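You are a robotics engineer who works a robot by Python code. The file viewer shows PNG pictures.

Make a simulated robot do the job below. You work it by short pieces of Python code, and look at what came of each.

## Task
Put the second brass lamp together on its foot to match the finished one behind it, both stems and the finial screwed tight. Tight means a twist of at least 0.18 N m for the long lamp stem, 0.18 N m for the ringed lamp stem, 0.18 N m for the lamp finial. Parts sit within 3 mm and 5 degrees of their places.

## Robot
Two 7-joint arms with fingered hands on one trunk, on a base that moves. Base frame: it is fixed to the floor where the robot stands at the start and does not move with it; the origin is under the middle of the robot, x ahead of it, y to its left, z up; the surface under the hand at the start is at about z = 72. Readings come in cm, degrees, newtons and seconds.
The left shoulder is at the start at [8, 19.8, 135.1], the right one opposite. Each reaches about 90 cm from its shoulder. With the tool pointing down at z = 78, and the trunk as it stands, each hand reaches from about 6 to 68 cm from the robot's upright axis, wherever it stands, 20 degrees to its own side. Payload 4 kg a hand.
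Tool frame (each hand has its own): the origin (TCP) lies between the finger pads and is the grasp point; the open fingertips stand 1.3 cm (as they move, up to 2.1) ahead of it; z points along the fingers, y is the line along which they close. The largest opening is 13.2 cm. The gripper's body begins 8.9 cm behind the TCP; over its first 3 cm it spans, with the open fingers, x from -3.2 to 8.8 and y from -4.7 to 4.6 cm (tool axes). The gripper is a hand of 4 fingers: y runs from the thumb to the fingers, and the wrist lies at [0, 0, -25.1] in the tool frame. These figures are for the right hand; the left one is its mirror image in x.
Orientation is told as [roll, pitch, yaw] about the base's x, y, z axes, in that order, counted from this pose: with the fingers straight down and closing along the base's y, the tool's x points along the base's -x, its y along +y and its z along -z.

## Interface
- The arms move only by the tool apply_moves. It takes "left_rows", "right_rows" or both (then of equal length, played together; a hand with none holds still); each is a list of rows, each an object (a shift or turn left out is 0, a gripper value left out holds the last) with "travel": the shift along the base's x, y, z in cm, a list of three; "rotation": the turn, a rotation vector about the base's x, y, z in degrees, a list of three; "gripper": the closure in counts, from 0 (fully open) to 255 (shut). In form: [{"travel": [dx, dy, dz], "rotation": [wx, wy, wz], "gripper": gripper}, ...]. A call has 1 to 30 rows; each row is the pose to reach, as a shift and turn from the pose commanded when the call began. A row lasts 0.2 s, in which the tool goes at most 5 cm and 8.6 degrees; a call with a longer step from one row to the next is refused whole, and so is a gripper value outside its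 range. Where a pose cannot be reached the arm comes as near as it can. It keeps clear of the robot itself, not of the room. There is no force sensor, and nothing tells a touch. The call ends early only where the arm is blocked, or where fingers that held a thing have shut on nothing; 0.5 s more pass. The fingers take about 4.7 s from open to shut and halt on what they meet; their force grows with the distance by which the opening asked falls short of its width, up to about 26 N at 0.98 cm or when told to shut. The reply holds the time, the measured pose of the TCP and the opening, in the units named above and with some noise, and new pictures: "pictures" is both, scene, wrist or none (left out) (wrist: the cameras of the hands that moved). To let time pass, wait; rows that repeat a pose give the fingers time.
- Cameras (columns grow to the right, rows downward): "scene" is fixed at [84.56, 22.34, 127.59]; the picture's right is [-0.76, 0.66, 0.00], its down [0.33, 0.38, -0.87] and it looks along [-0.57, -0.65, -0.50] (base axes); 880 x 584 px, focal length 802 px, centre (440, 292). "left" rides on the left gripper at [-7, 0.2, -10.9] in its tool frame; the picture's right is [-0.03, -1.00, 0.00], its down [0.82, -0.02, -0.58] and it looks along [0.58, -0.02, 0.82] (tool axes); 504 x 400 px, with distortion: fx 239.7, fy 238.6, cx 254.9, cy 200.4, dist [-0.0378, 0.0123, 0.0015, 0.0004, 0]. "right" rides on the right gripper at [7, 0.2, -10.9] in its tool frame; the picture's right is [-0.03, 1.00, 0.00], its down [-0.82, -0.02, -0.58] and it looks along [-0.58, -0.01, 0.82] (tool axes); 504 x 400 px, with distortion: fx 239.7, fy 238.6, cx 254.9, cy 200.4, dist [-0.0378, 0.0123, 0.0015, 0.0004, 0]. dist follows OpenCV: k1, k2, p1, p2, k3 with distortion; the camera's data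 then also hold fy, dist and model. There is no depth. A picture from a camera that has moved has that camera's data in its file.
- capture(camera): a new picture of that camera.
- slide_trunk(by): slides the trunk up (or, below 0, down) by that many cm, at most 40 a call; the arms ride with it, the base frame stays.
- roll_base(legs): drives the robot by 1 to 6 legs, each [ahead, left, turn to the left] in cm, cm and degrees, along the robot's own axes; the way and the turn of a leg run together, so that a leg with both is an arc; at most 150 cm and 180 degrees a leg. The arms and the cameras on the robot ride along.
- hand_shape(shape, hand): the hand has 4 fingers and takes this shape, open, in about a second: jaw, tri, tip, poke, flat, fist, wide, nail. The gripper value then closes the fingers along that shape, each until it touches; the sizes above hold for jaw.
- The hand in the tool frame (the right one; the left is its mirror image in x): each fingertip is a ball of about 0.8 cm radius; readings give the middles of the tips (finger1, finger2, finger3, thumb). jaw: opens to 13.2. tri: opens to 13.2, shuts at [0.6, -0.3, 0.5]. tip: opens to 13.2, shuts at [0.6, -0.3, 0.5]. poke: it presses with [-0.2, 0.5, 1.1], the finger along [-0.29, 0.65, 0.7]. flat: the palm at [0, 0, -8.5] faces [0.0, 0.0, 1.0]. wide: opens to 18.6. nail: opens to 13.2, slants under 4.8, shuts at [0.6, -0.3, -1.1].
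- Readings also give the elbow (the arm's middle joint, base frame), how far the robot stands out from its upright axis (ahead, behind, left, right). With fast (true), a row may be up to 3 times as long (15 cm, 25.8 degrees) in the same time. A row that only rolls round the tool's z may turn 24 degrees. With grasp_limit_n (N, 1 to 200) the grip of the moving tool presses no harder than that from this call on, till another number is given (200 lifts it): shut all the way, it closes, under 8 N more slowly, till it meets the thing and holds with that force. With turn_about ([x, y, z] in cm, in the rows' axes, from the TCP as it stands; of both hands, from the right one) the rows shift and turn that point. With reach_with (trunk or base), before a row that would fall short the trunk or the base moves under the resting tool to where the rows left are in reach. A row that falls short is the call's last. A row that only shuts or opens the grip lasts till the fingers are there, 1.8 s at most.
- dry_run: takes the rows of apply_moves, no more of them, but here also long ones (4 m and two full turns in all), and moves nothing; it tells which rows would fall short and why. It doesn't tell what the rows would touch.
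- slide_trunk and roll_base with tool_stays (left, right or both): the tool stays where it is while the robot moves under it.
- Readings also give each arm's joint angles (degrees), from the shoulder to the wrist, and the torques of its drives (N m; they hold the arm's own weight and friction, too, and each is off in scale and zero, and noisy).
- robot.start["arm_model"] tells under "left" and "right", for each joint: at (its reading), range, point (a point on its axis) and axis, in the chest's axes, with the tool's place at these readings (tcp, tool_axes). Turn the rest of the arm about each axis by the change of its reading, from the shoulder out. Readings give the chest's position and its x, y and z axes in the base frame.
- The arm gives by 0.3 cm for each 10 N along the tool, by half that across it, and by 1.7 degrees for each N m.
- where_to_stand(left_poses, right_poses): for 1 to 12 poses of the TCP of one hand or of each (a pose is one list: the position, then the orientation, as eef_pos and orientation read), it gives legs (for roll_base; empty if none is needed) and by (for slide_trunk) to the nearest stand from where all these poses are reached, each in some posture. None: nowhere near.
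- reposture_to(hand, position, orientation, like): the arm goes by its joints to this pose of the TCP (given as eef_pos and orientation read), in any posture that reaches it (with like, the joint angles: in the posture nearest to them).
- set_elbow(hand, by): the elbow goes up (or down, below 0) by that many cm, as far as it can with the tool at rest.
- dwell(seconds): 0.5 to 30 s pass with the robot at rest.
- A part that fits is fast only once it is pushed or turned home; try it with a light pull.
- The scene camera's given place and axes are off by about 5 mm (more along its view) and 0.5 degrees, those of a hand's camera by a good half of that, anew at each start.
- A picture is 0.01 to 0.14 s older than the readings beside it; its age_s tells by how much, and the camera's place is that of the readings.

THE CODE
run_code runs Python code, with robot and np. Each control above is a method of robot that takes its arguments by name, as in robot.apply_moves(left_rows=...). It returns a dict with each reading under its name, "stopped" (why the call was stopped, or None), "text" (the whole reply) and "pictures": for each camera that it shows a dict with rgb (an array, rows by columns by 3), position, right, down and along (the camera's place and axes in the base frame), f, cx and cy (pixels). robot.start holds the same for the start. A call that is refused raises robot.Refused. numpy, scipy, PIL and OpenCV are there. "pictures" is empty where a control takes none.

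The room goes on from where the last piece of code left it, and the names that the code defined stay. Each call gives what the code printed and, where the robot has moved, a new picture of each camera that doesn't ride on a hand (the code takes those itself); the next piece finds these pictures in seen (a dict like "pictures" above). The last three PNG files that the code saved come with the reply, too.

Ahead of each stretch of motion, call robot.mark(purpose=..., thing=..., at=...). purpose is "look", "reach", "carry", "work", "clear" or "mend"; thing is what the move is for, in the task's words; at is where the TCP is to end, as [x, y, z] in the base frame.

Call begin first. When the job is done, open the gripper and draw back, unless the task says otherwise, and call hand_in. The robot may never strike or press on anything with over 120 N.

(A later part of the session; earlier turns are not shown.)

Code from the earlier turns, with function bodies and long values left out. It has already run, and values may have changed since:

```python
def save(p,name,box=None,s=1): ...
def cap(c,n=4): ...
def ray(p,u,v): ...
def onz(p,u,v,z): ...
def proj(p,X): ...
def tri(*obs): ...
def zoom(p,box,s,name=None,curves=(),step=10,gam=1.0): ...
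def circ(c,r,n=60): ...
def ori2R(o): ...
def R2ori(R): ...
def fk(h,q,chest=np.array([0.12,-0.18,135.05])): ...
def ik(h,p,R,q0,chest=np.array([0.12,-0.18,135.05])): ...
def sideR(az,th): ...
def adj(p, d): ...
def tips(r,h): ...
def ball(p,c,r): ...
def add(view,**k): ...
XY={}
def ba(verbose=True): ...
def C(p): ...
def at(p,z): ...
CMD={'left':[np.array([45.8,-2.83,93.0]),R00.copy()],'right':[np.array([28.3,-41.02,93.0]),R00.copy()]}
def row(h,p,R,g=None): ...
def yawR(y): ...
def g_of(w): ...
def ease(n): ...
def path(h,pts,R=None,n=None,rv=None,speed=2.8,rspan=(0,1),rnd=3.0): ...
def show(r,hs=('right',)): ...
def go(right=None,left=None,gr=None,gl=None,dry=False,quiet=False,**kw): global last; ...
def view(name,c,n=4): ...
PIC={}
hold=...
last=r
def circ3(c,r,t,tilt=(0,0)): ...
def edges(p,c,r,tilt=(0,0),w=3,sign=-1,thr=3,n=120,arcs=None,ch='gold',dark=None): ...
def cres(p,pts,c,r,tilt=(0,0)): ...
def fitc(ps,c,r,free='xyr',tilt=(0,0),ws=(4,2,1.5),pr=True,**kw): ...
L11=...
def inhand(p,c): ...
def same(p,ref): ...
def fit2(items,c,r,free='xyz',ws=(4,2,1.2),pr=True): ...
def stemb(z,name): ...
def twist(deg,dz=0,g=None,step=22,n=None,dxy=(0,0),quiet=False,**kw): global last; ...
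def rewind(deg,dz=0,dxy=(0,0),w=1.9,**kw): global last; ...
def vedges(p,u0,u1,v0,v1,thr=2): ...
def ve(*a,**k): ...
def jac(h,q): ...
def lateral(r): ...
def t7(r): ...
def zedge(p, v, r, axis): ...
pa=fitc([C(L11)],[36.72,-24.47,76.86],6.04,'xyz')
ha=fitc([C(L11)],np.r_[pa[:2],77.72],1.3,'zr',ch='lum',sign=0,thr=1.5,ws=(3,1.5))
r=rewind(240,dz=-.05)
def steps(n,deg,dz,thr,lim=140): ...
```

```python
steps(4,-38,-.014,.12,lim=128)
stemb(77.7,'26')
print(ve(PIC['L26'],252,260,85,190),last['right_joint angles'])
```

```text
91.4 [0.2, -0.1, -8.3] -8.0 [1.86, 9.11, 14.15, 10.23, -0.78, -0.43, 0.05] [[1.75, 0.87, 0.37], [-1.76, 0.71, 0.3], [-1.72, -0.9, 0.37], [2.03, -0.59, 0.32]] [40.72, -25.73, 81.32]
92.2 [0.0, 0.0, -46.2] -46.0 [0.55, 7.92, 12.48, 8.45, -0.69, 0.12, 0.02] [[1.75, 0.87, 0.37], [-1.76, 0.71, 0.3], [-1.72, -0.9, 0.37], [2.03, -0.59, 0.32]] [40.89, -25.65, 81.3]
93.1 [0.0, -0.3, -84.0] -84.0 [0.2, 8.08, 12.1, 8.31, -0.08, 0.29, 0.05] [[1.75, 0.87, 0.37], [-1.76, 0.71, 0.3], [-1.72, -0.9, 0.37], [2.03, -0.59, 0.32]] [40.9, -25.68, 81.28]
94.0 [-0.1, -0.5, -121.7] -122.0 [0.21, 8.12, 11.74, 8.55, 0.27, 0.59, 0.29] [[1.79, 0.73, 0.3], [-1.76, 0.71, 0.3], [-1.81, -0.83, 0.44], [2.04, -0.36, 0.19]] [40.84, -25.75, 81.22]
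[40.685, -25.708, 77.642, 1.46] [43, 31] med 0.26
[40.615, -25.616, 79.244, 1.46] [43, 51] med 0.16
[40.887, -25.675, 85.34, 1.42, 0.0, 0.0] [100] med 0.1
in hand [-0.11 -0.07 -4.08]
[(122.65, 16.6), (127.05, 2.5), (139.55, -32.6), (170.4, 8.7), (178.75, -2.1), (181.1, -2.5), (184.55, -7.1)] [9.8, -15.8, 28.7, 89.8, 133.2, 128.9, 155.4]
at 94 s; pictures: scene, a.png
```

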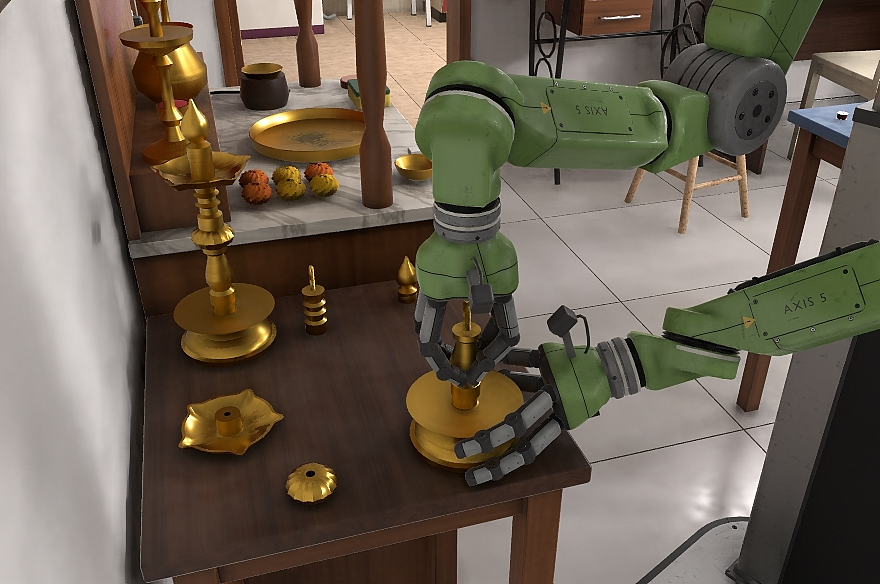

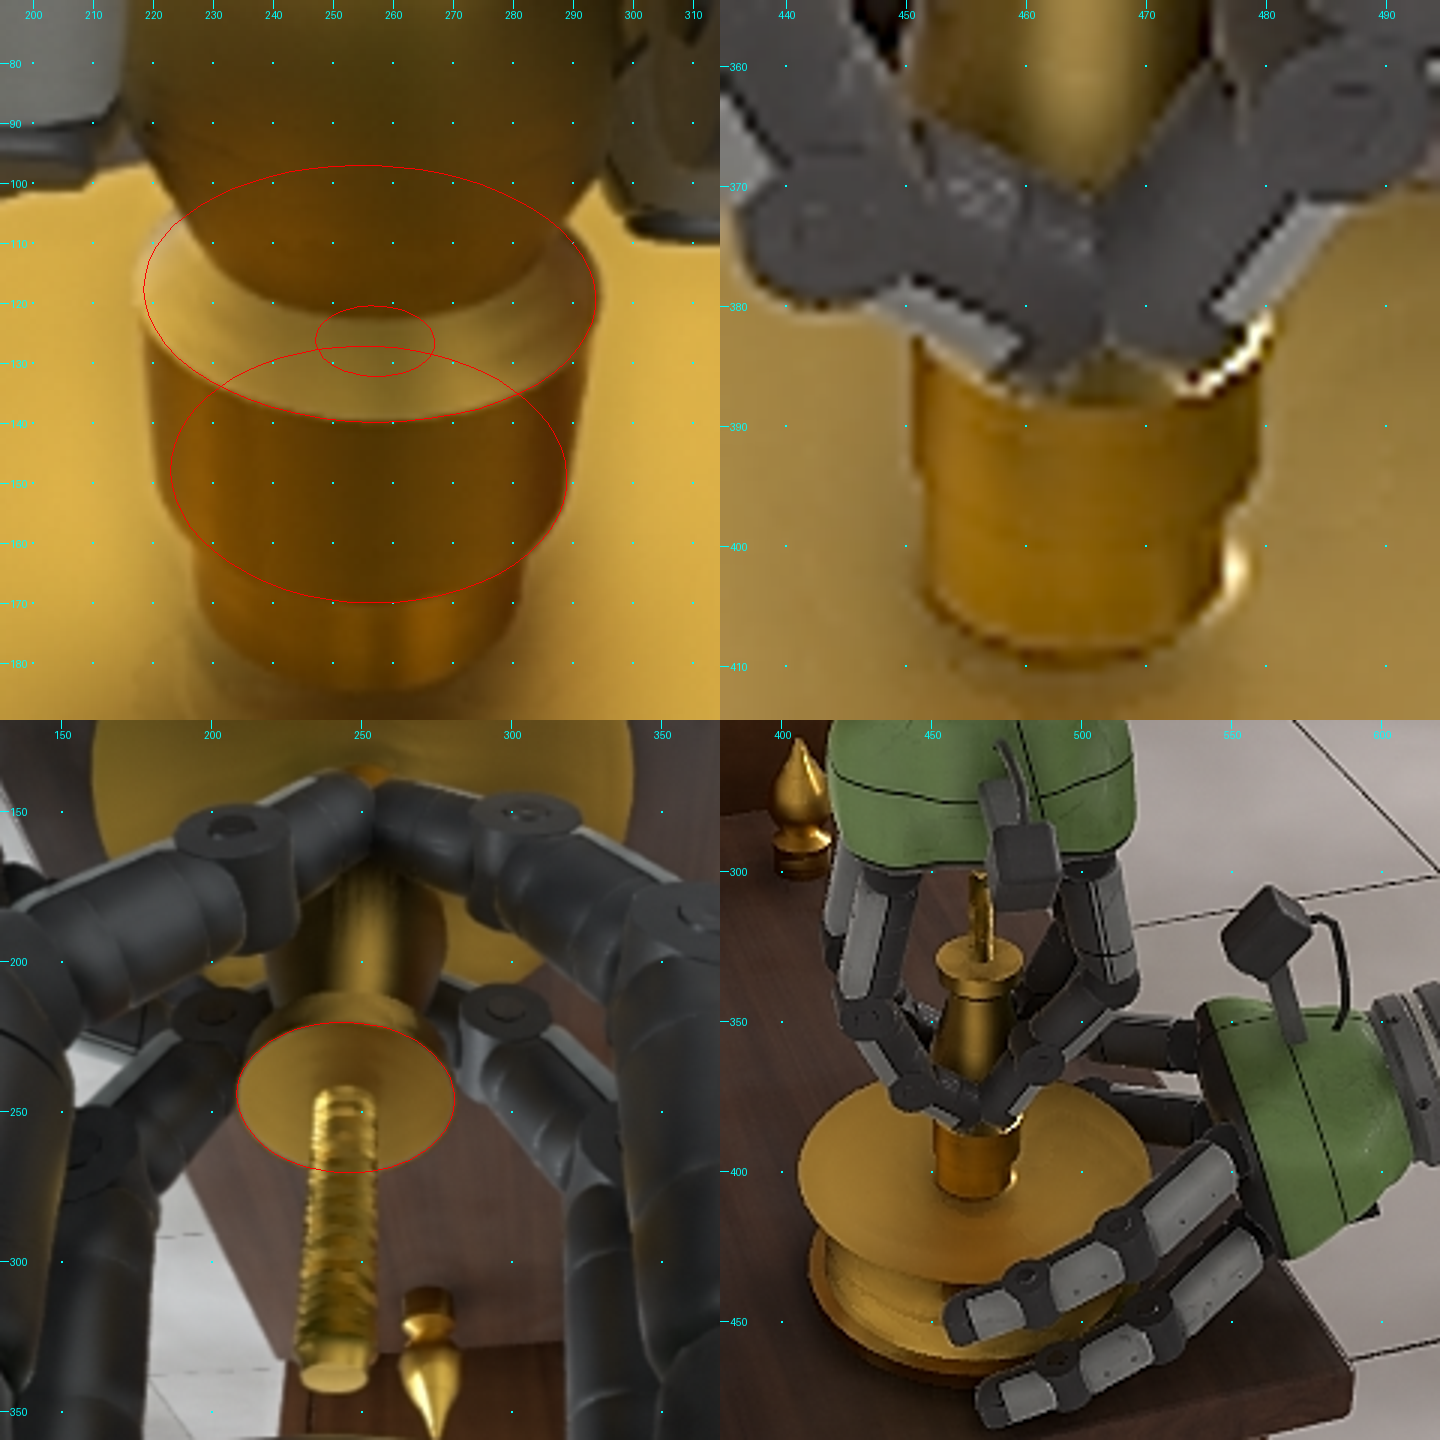

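```python
r=go(left=hold('left'),gl=255);print(r['right_joint torques'])
r=twist(-10,0,n=2)
stemb(77.65,'27')
f=fitc([C(PIC['L27']),C(PIC['S27'])],[40.78,-25.73,76.83],6.04,'xyzab',ws=(6,3,1.5))
print(ve(PIC['L27'],252,260,85,190))
```

```text
t 96.0 stopped None chest [0.23, -0.25, 135.1]
left [40.77, -25.76, 74.84] [-1.3, -72.8, -33.8] cmd [ 40.82 -25.72  74.82] [  0. -73. -35.] w 11.09
  tips [[-1.79, 6.23, 0.48], [1.79, 6.23, 0.63], [1.79, -6.26, 0.64], [-1.86, -6.39, 0.46]]
  q [-67.7, 20.3, -13.1, 46.8, 55.2, 40.1, 29.6] tau [-0.79, 11.24, 5.89, 5.79, -0.79, 0.37, -0.19]
[-0.31, 7.22, 11.62, 8.73, 0.32, 0.77, 0.26]
t 96.7 stopped None chest [0.25, -0.23, 135.1]
right [40.65, -25.76, 81.12] [-0.2, -0.5, -131.1] cmd [ 40.71 -25.75  81.25] [   0.    0. -132.] w 0.5
  tips [[1.82, 0.61, 0.32], [-1.76, 0.71, 0.3], [-1.84, -0.59, 0.3], [1.97, -0.36, 0.15]]
  q [10.0, -15.3, 27.5, 90.6, 133.1, 129.4, 164.5] tau [0.7, 7.53, 11.69, 8.69, 0.34, 0.68, 0.54]
  left [40.8, -25.68, 74.9] [-1.1, -72.8, -34.4] [-1.17, 11.77, 6.83, 6.58, -0.73, 0.6, -0.18]
[40.716, -25.745, 77.688, 1.46] [42, 38] med 0.34
[40.718, -25.801, 79.19, 1.46] [44, 39] med 0.29
[40.762, -25.629, 85.359, 1.42, 0.0, 0.0] [104] med 0.09
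in hand [-0.09 -0.03 -4.12]
[40.691, -25.769, 76.909, 6.04, -0.055, -0.626] [76, 65] med 0.39
[(123.3, 19.4), (139.8, -21.8), (180.5, -2.0)]
at 97 s; pictures: scene, a.png
```

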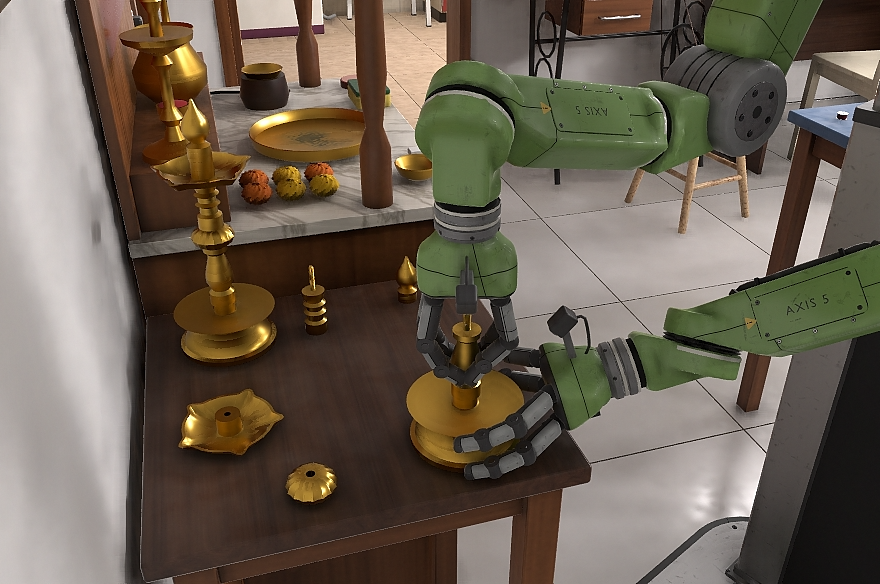

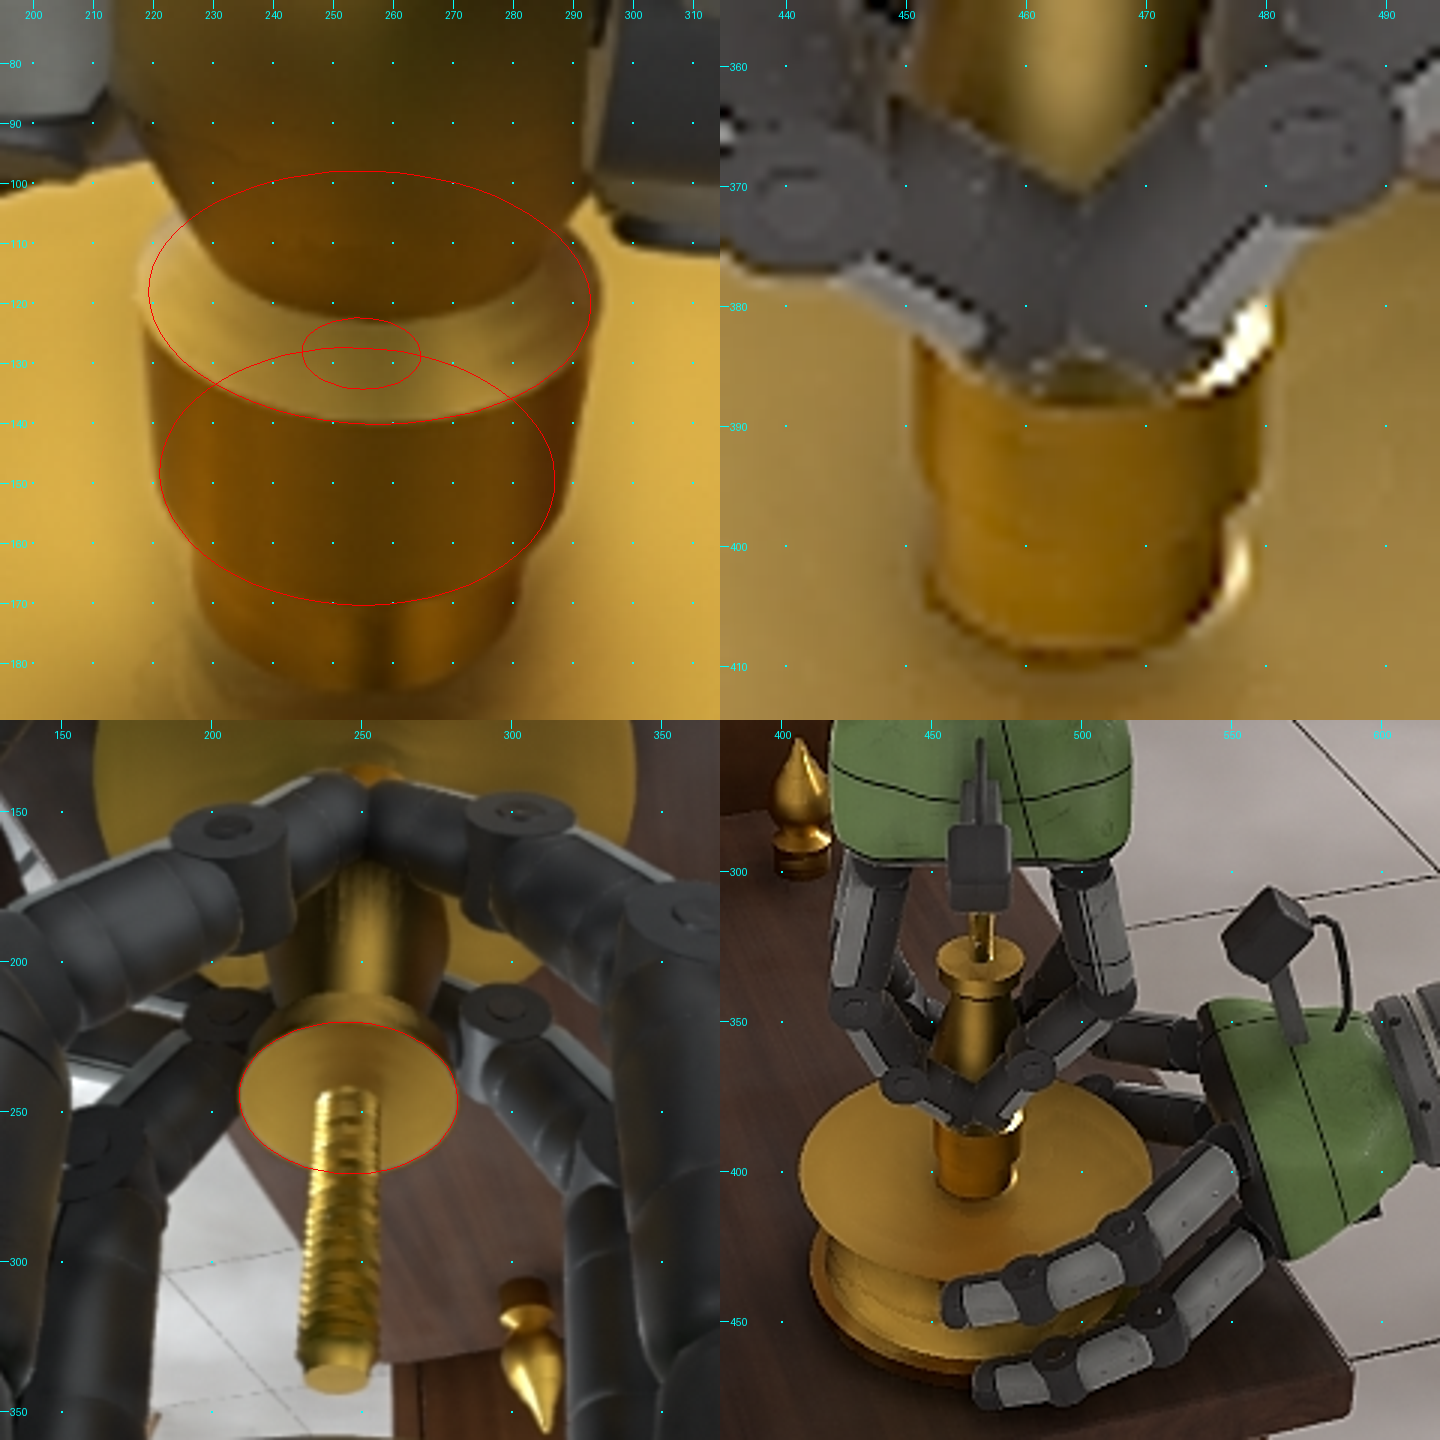

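```python
robot.mark(purpose='clear',thing='long lamp stem',at=[40.7,-25.75,92])
r=go(hold('right'),gr=g_of(3.0),quiet=True)
robot.mark(purpose='reach',thing='fluted lamp knob',at=list(map(float,at('knob',73.6))))
pr=path('right',[CMD['right'][0]*[1,1,0]+[0,0,93],np.r_[XY['knob']-[4,-1],91],at('knob',83),at('knob',77.5)],yawR(-45),rspan=(.2,.97),n=19,rnd=2.5)
d=go(pr,gr=g_of(5.6),dry=True)
gs=[g_of(3.0) if p[2]<88 and i<8 else g_of(5.6) for i,(p,R) in enumerate(pr)]
if 'every row' in d['text']:
    r=go(pr,gr=gs)
    R28=view('R28','right');S28=view('S28','scene');L28=view('L28','left')
    k=fitc([C(R28)],at('knob',74.4),.45,'xyr',ws=(5,2,1.5),ch='lum',sign=1)
    k2=fitc([C(R28),C(L28)],at('knob',74.4),.45,'xyzr',ws=(3,2,1.5),ch='lum',sign=1)
    f=fitc([C(L28),C(S28)],[40.72,-25.73,76.86],6.04,'xyzab',ws=(6,3,1.5))
    lt=fitc([C(S28)],[40.72,-25.73,85.33],1.42,'xyr',ws=(2,1.5),ch='lum',sign=0)
    zoom(C(R28),(0,0,504,400),3,'a.png',step=50,curves=[circ(k[:3],k[3]),circ(np.r_[k[:2],73.2],2.45)])
    zoom(C(S28),(430,270,510,420),8,'b.png',curves=[circ(lt[:3],lt[3]),circ(np.r_[lt[:2],88.73],.32)])
    zoom(C(L28),(130,0,250,110),8,'c.png',curves=[circ(np.r_[k2[:2],73.2],2.45)])
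```

```text
19 every row is in reach
right fingertips at the last pose, as now bent (base frame): [[57.9, -26.3, 77.1], [60.5, -28.8, 77.1], [57.2, -32.1, 77.1], [54.7, -29.5, 77.1]]
t 102.9 stopped None chest [0.35, -0.3, 135.15]
right [57.62, -29.17, 77.56] [-0.2, 0.2, -45.1] cmd [ 57.51 -29.21  77.5 ] [  0.   0. -45.] w 5.54
  tips [[1.78, 3.54, 0.49], [-1.71, 3.46, 0.5], [-1.8, -3.61, 0.5], [1.74, -3.61, 0.45]]
  q [10.5, 21.5, 22.4, 39.8, 148.7, 100.9, 93.4] tau [0.23, 14.76, 12.36, 6.76, -0.05, 0.03, 0.06]
[57.461, -29.116, 74.4, 0.423, 0.0, 0.0] [120] med 0.0
[57.423, -29.076, 74.516, 0.42, 0.0, 0.0] [120, 120] med 0.11
[40.704, -25.766, 76.873, 6.04, -0.299, -0.766] [89, 82] med 0.44
[40.638, -25.759, 85.33, 1.413, 0.0, 0.0] [118] med 0.1
at 103 s; pictures: scene, a.png, b.png, c.png
```

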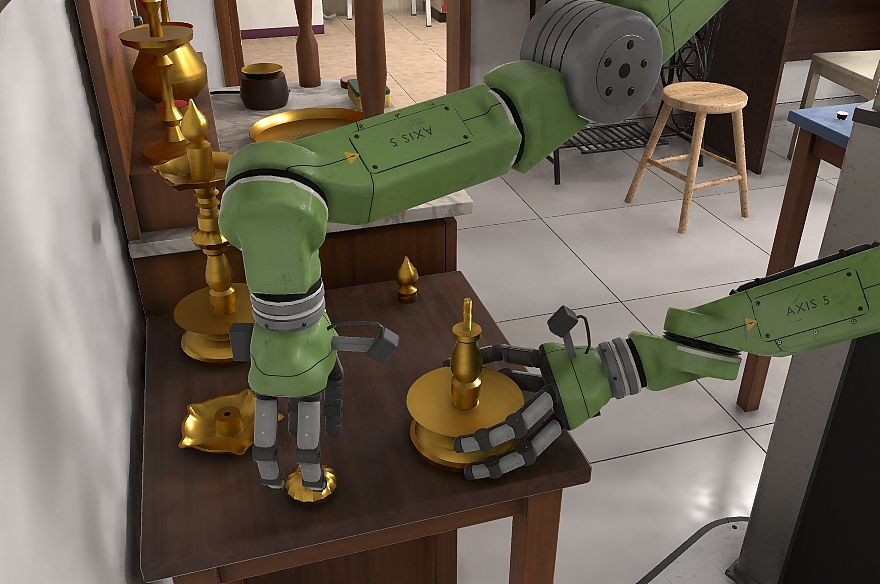

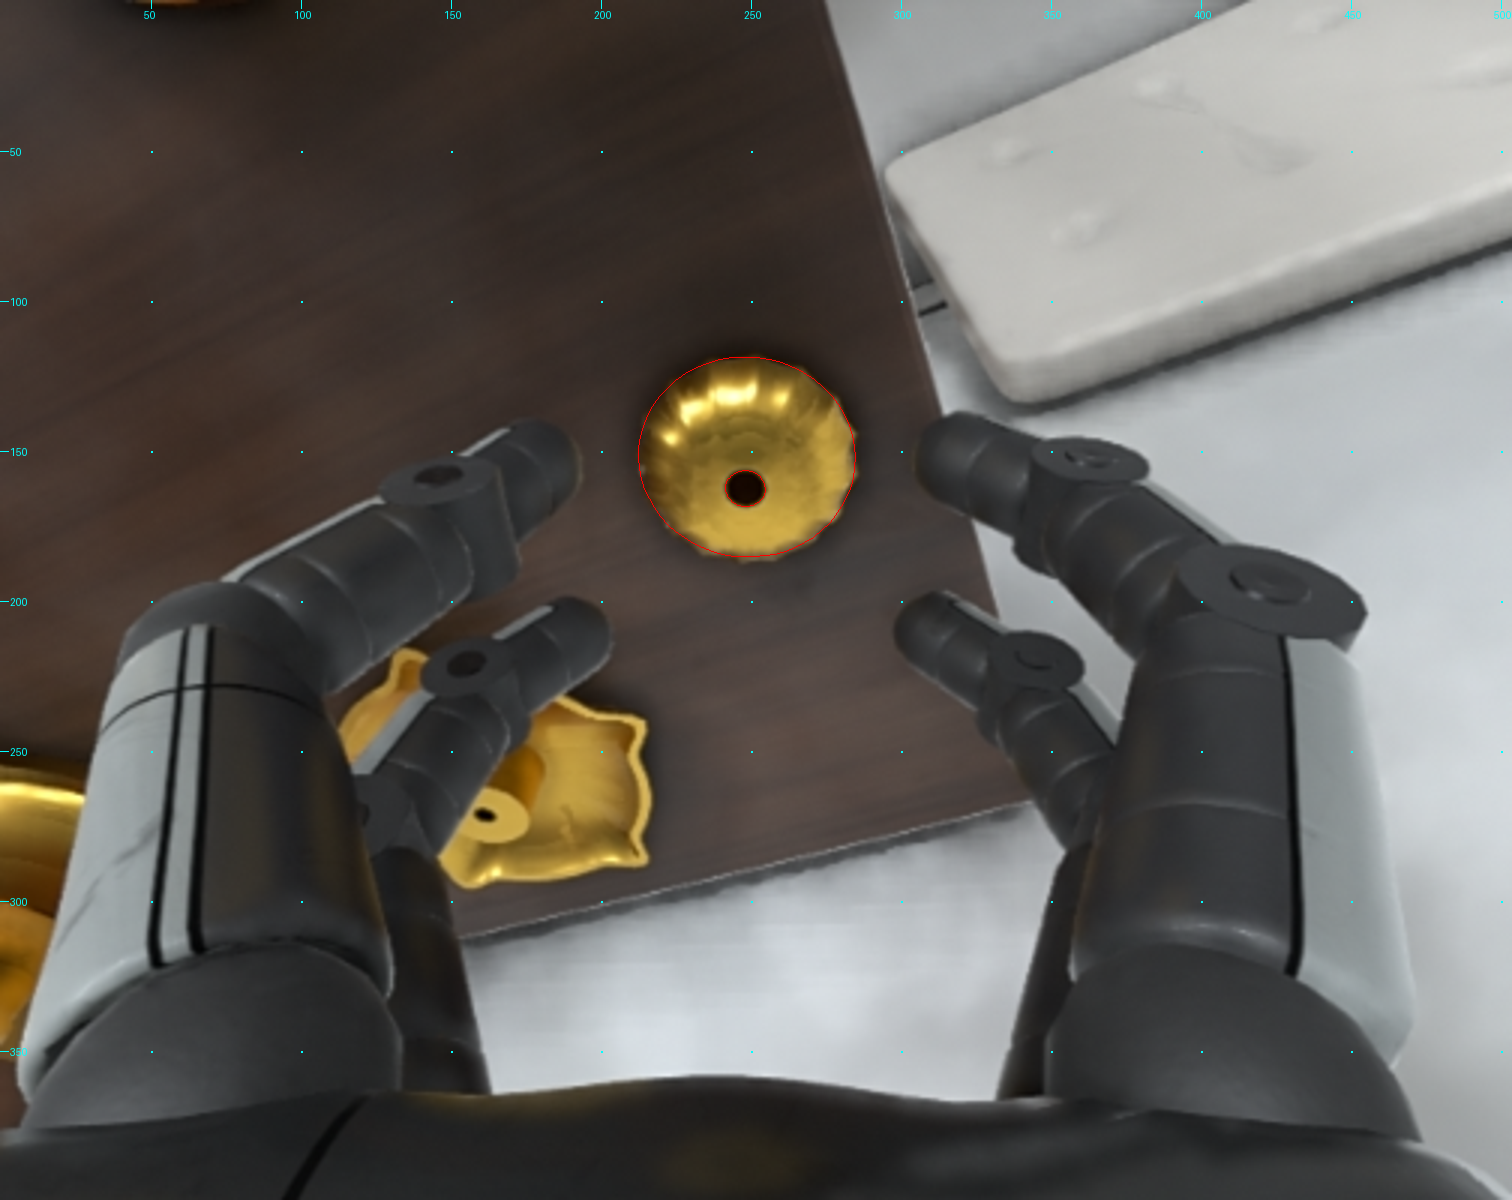

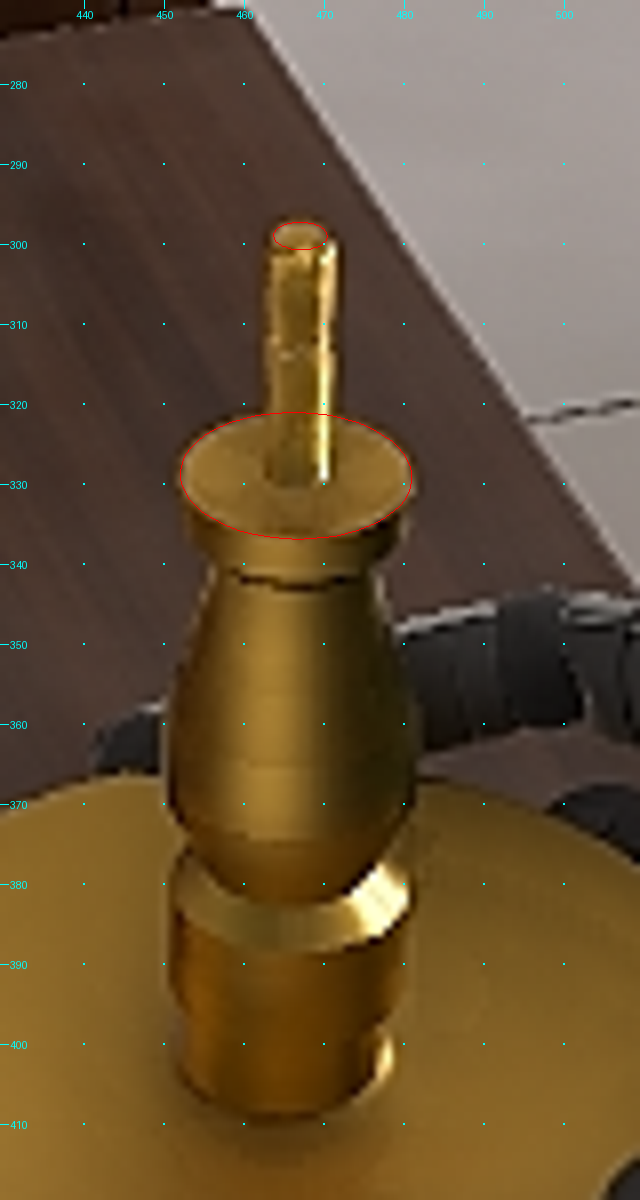

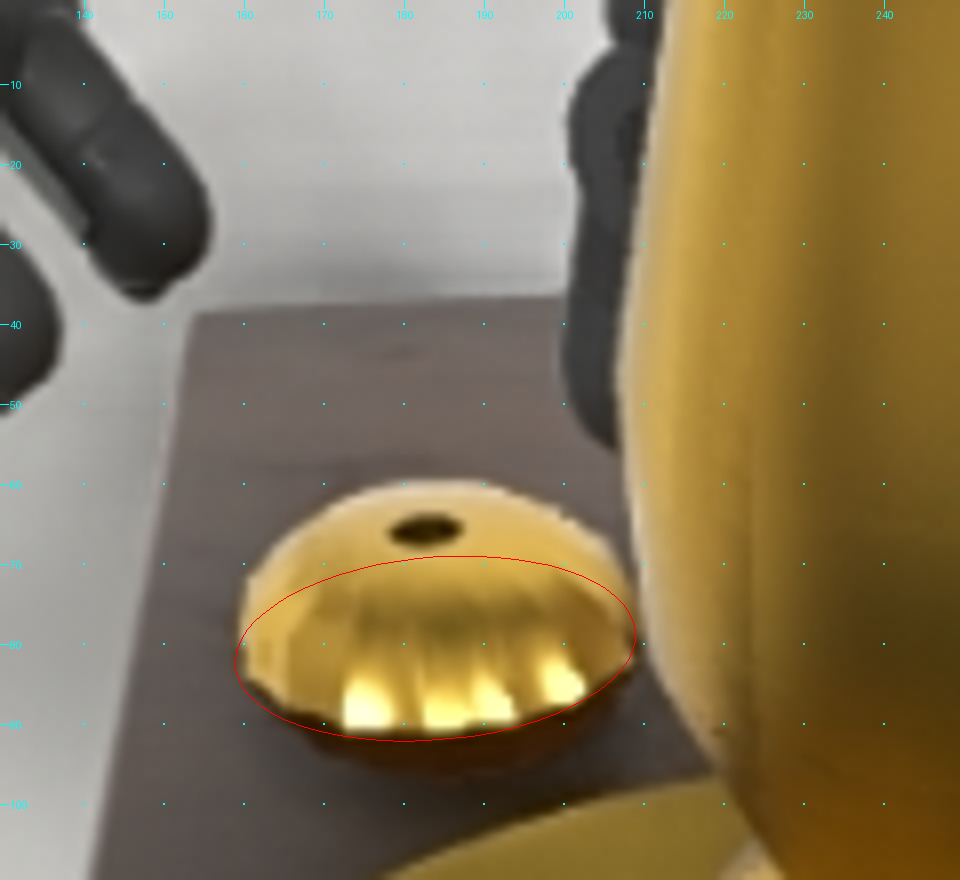

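```python
print(inhand(R28,k[:3]))
tgt=np.array([57.46,-29.17,73.6])
r=go(path('right',[tgt],n=4),gr=g_of(5.0))
r=go(hold('right'),gr=255,grasp_limit_n=18)
R29=view('R29','right');L29=view('L29','left')
k0=fitc([C(R29)],k[:3],.42,'xyr',ws=(5,2,1.5),ch='lum',sign=1);print(inhand(R29,k0[:3]))
zoom(C(R29),(130,90,370,280),5,'a.png',step=50,curves=[circ(k0[:3],k0[3]),circ(np.r_[k0[:2],73.22],2.47)])
zoom(C(L29),(130,0,250,110),8,'c.png',curves=[circ(np.r_[k2[:2],73.2],2.45)])
```

```text
[-0.03 -0.12  3.21]
t 104.2 stopped None chest [0.35, -0.29, 135.15]
right [57.55, -29.13, 73.9] [-0.3, 0.2, -45.1] cmd [ 57.46 -29.17  73.6 ] [  0.   0. -45.] w 5.1
  tips [[1.83, 3.45, 0.47], [-1.83, 3.26, 0.51], [-1.85, -3.3, 0.48], [1.78, -3.36, 0.51]]
  q [10.6, 27.3, 14.1, 34.7, 152.9, 90.8, 97.6] tau [0.04, 15.1, 11.91, 6.65, 0.02, 0.07, -0.01]
t 106.6 stopped None chest [0.38, -0.31, 135.14]
right [57.52, -29.08, 73.92] [-0.2, 0.2, -45.1] cmd [ 57.46 -29.17  73.6 ] [  0.   0. -45.] w 3.18
  tips [[1.84, 2.12, 0.54], [-1.81, 2.1, 0.3], [-1.77, -2.23, 0.56], [1.9, -2.28, 0.44]]
  q [10.6, 26.9, 14.4, 35.0, 152.8, 91.1, 97.6] tau [-0.08, 16.67, 12.7, 7.08, 0.04, 0.03, 0.01]
[57.377, -29.035, 74.4, 0.426, 0.0, 0.0] [120] med 0.09
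[-0.01 -0.05 -0.76]
at 107 s; pictures: scene, a.png, c.png
```

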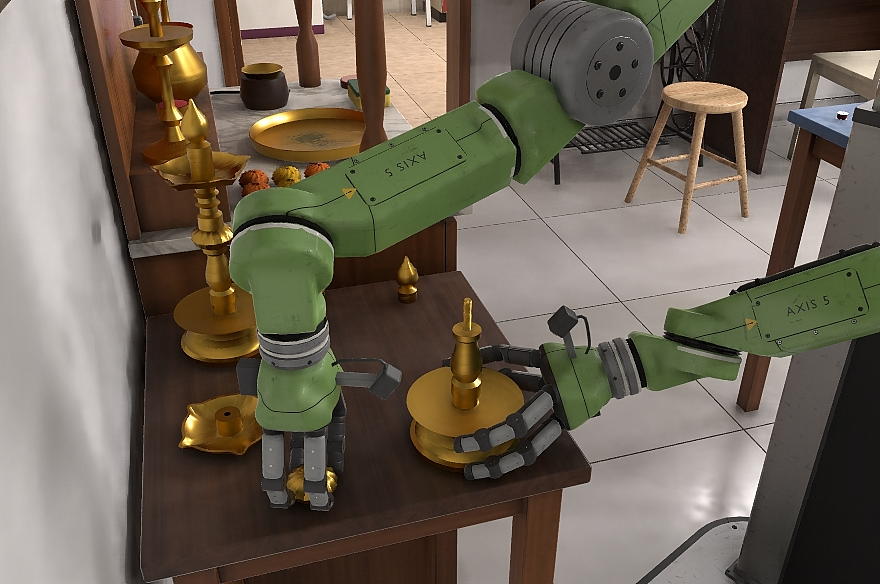

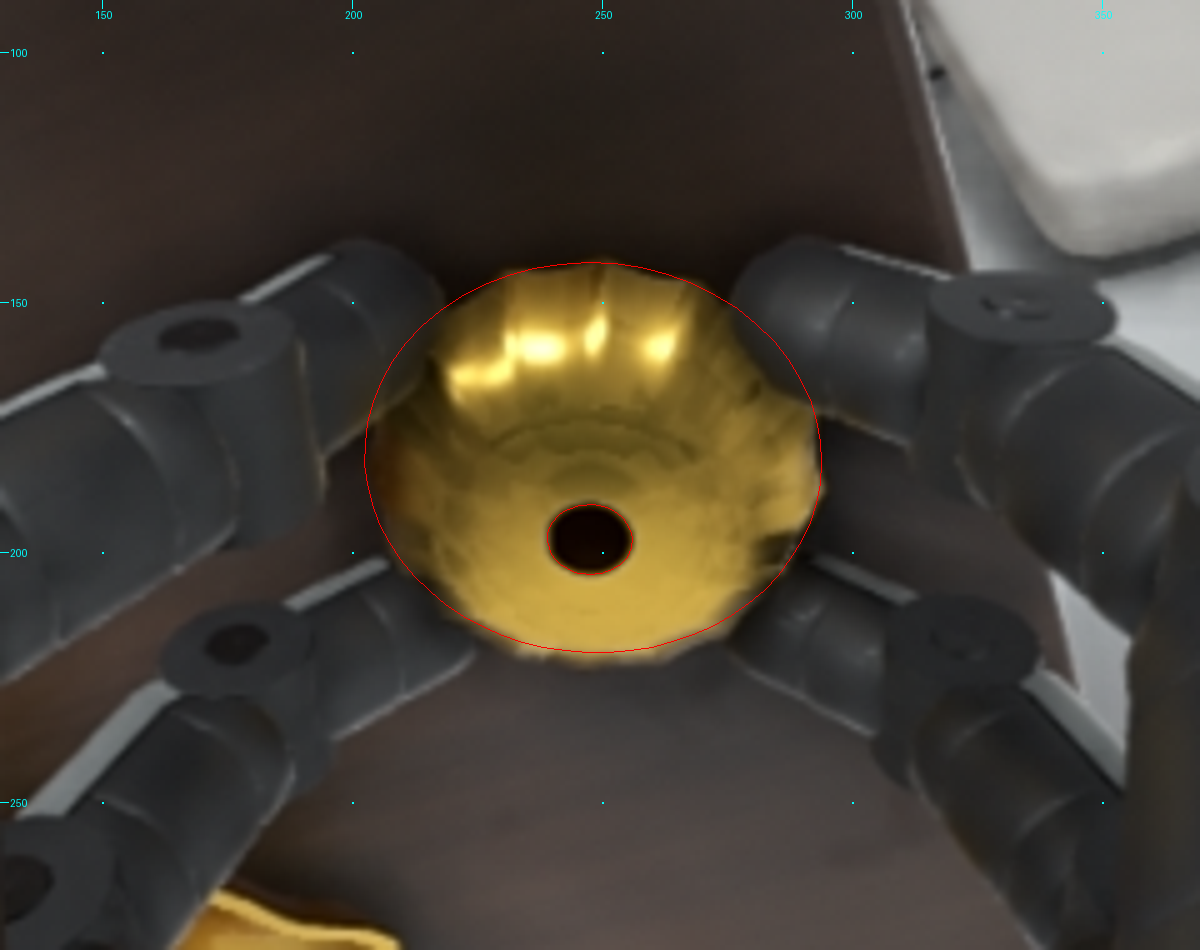

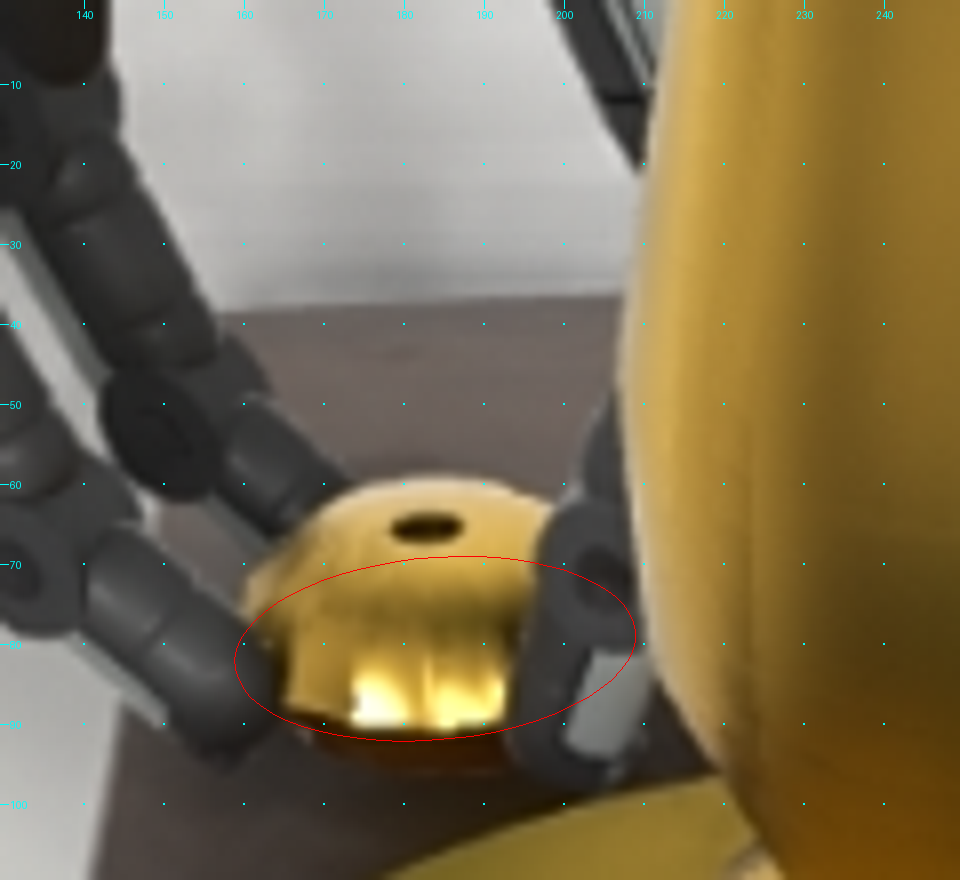

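```python
F=np.array([40.66,-25.76])
tgt=np.r_[F,91.5]
robot.mark(purpose='carry',thing='fluted lamp knob',at=[F[0],F[1],87.0])
pr=path('right',[CMD['right'][0]+[0,0,9],np.r_[F+[6,-1.2],93.5],np.r_[F,93.5],tgt],yawR(47),rspan=(.08,.93),n=18)
d=go(pr,dry=True)
if 'every row' in d['text']:
    r=go(pr)
    R30=view('R30','right');S30=view('S30','scene',8)
    k1=fitc([C(R30)],np.r_[F,92.25],.426,'xy',ws=(5,2,1.5),ch='lum',sign=1);print(inhand(R30,k1[:3]))
    zoom(C(R30),(130,90,370,280),5,'a.png',step=50,curves=[circ(k1[:3],k1[3]),circ(k1[:3]-[0,0,1.15],2.47)])
    zoom(C(S30),(425,240,515,350),11,'b.png',curves=[circ(k1[:3],k1[3]),circ(lt[:3],lt[3]),circ(np.r_[lt[:2],88.73],.32)],gam=.8)
```

```text
18 every row is in reach
right fingertips at the last pose, as now bent (base frame): [[37.9, -25.6, 91.1], [40.4, -23.0, 91.2], [43.5, -25.9, 91.1], [41.1, -28.7, 91.2]]
t 111.5 stopped None chest [0.28, -0.34, 135.12]
right [40.67, -25.79, 91.59] [0.2, -0.2, 46.8] cmd [ 40.66 -25.76  91.5 ] [ 0.  0. 47.] w 3.14
  tips [[1.83, 2.01, 0.51], [-1.76, 1.95, 0.43], [-1.8, -2.24, 0.41], [1.9, -2.28, 0.44]]
  q [10.4, -40.4, 80.6, 66.0, 130.1, 134.8, -17.4] tau [-0.13, 6.33, 13.5, 7.72, -0.07, 0.02, 0.0]
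[40.801, -25.887, 92.25, 0.426, 0.0, 0.0] [120] med 0.1
[ 0.04 -0.08 -0.85]
at 111 s; pictures: scene, a.png, b.png
```

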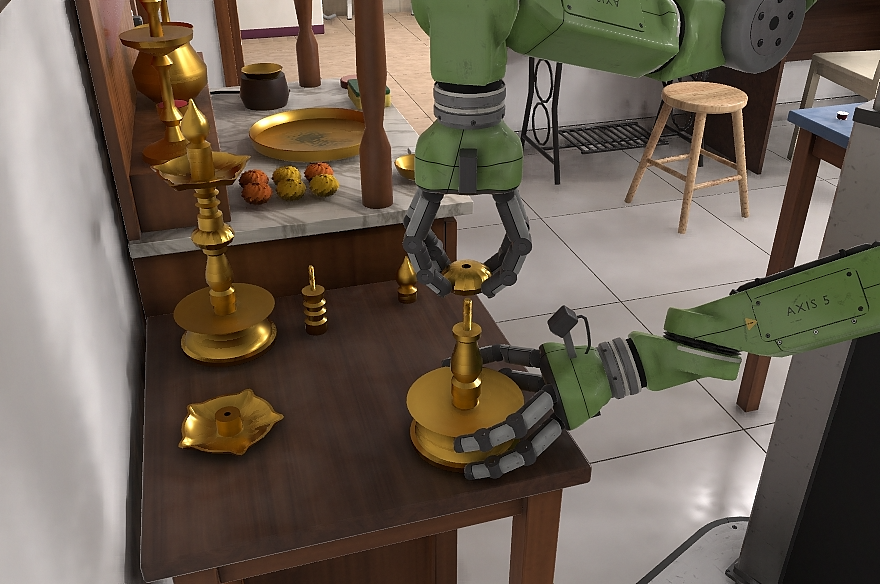

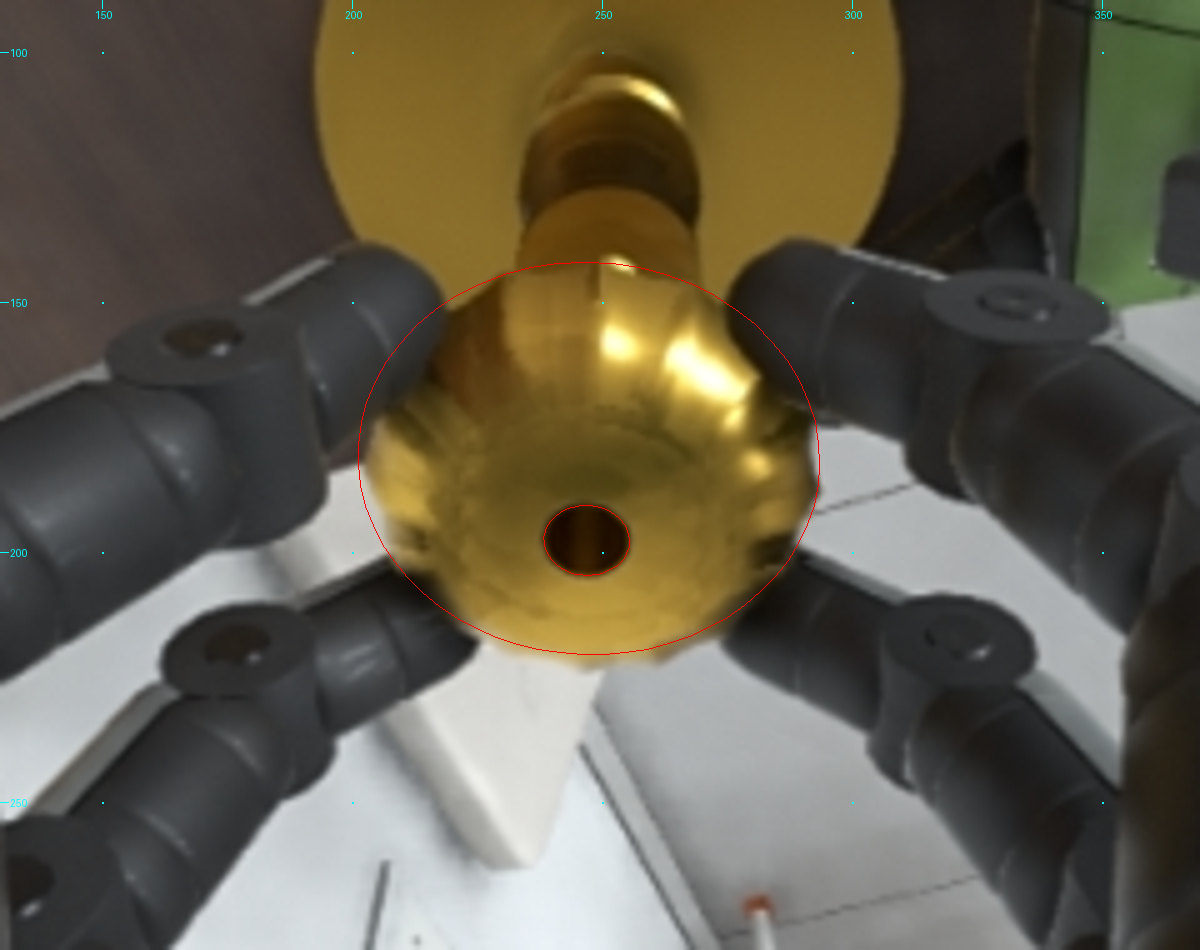

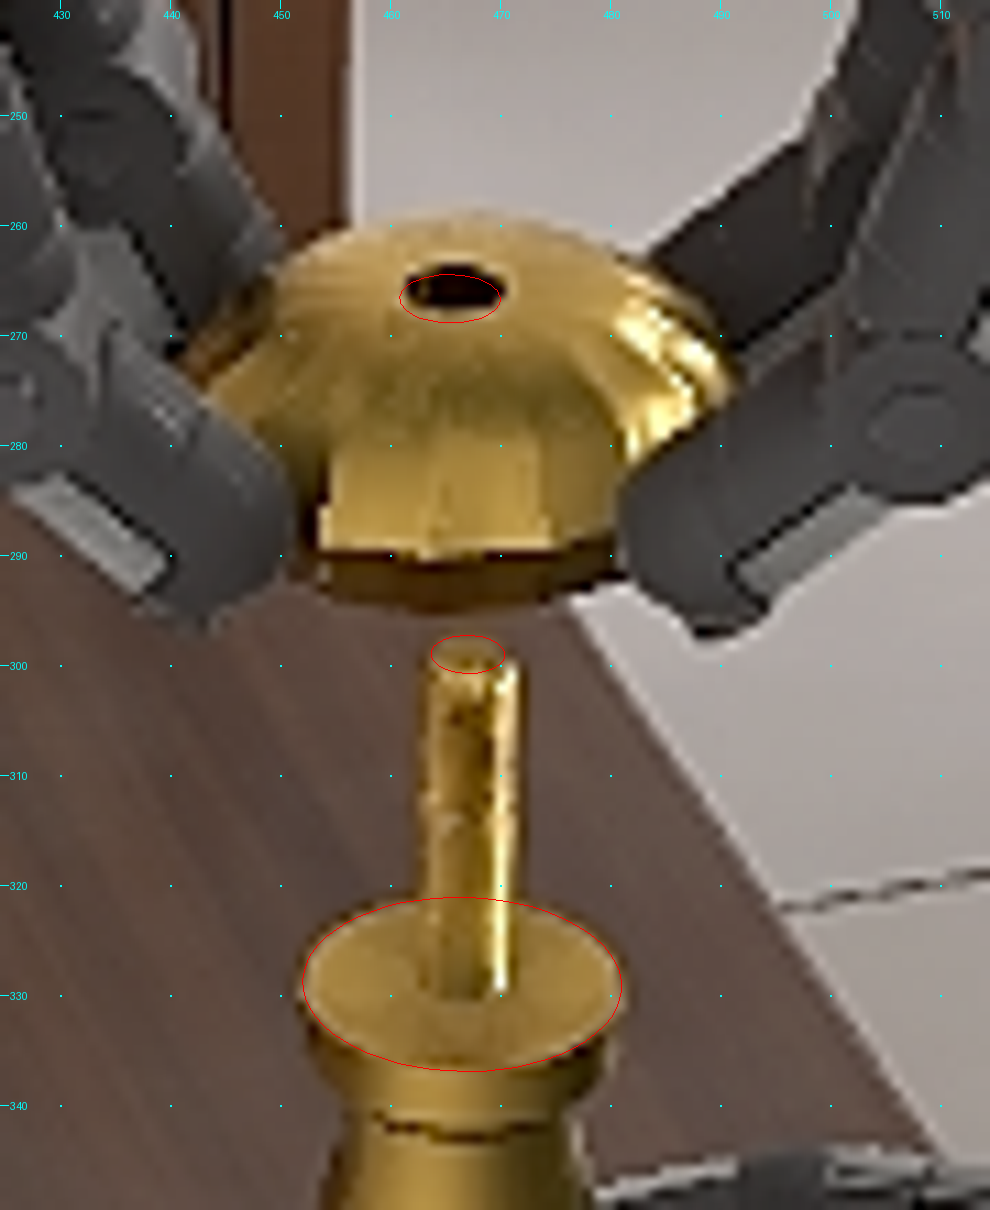

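```python
def shifted(p,d):
    q=dict(p);q['position']=p['position']+np.array(d);return q
def knobrel(Rp,Sp,z):
    cs=fitc([C(Sp)],[40.66,-25.76,85.33],1.42,'xy',ws=(2,1.5),ch='lum',sign=0)
    cr=fitc([C(Rp)],cs[:3],1.42,'xy',ws=(3,2,1.5),ch='lum',sign=-1,arcs=[(227-70,227+70)])
    Rs=shifted(C(Rp),cs[:3]-cr[:3])
    pr_=fitc([Rs],np.r_[cs[:2],76.86],6.04,'xy',ws=(3,2,1.5));ps=fitc([C(Sp)],np.r_[cs[:2],76.86],6.04,'xy',ws=(3,2,1.5))
    h=fitc([Rs,C(Sp)],np.r_[cs[:2],z],.426,'xyz',ws=(4,2,1.5),ch='lum',sign=1)
    print('hole - axis',h[:3]-cs[:3]);return cs,h,Rs
cs,h,Rs=knobrel(R30,S30,92.3)
zoom(Rs,(180,80,320,230),7,'a.png',step=50,curves=[circ(h[:3],h[3]),circ(cs[:3],1.42),circ(np.r_[cs[:2],76.86],6.04),circ(h[:3]-[0,0,1.2],2.47)])
zoom(C(S30),(425,240,515,350),9,'b.png',curves=[circ(h[:3],h[3]),circ(h[:3]-[0,0,1.2],2.47),circ(h[:3]-[0,0,2.4],1.4)],gam=.8)
```

```text
[40.642, -25.757, 85.33, 1.42, 0.0, 0.0] [119] med 0.08
[40.795, -25.657, 85.33, 1.42, 0.0, 0.0] [41] med 0.11
[40.772, -25.761, 76.86, 6.04, 0.0, 0.0] [77] med 0.3
[40.762, -25.691, 76.86, 6.04, 0.0, 0.0] [80] med 0.19
[40.646, -25.99, 92.255, 0.426, 0.0, 0.0] [120, 120] med 0.1
hole - axis [ 0.   -0.23  6.92]
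at 111 s; pictures: a.png, b.png
```

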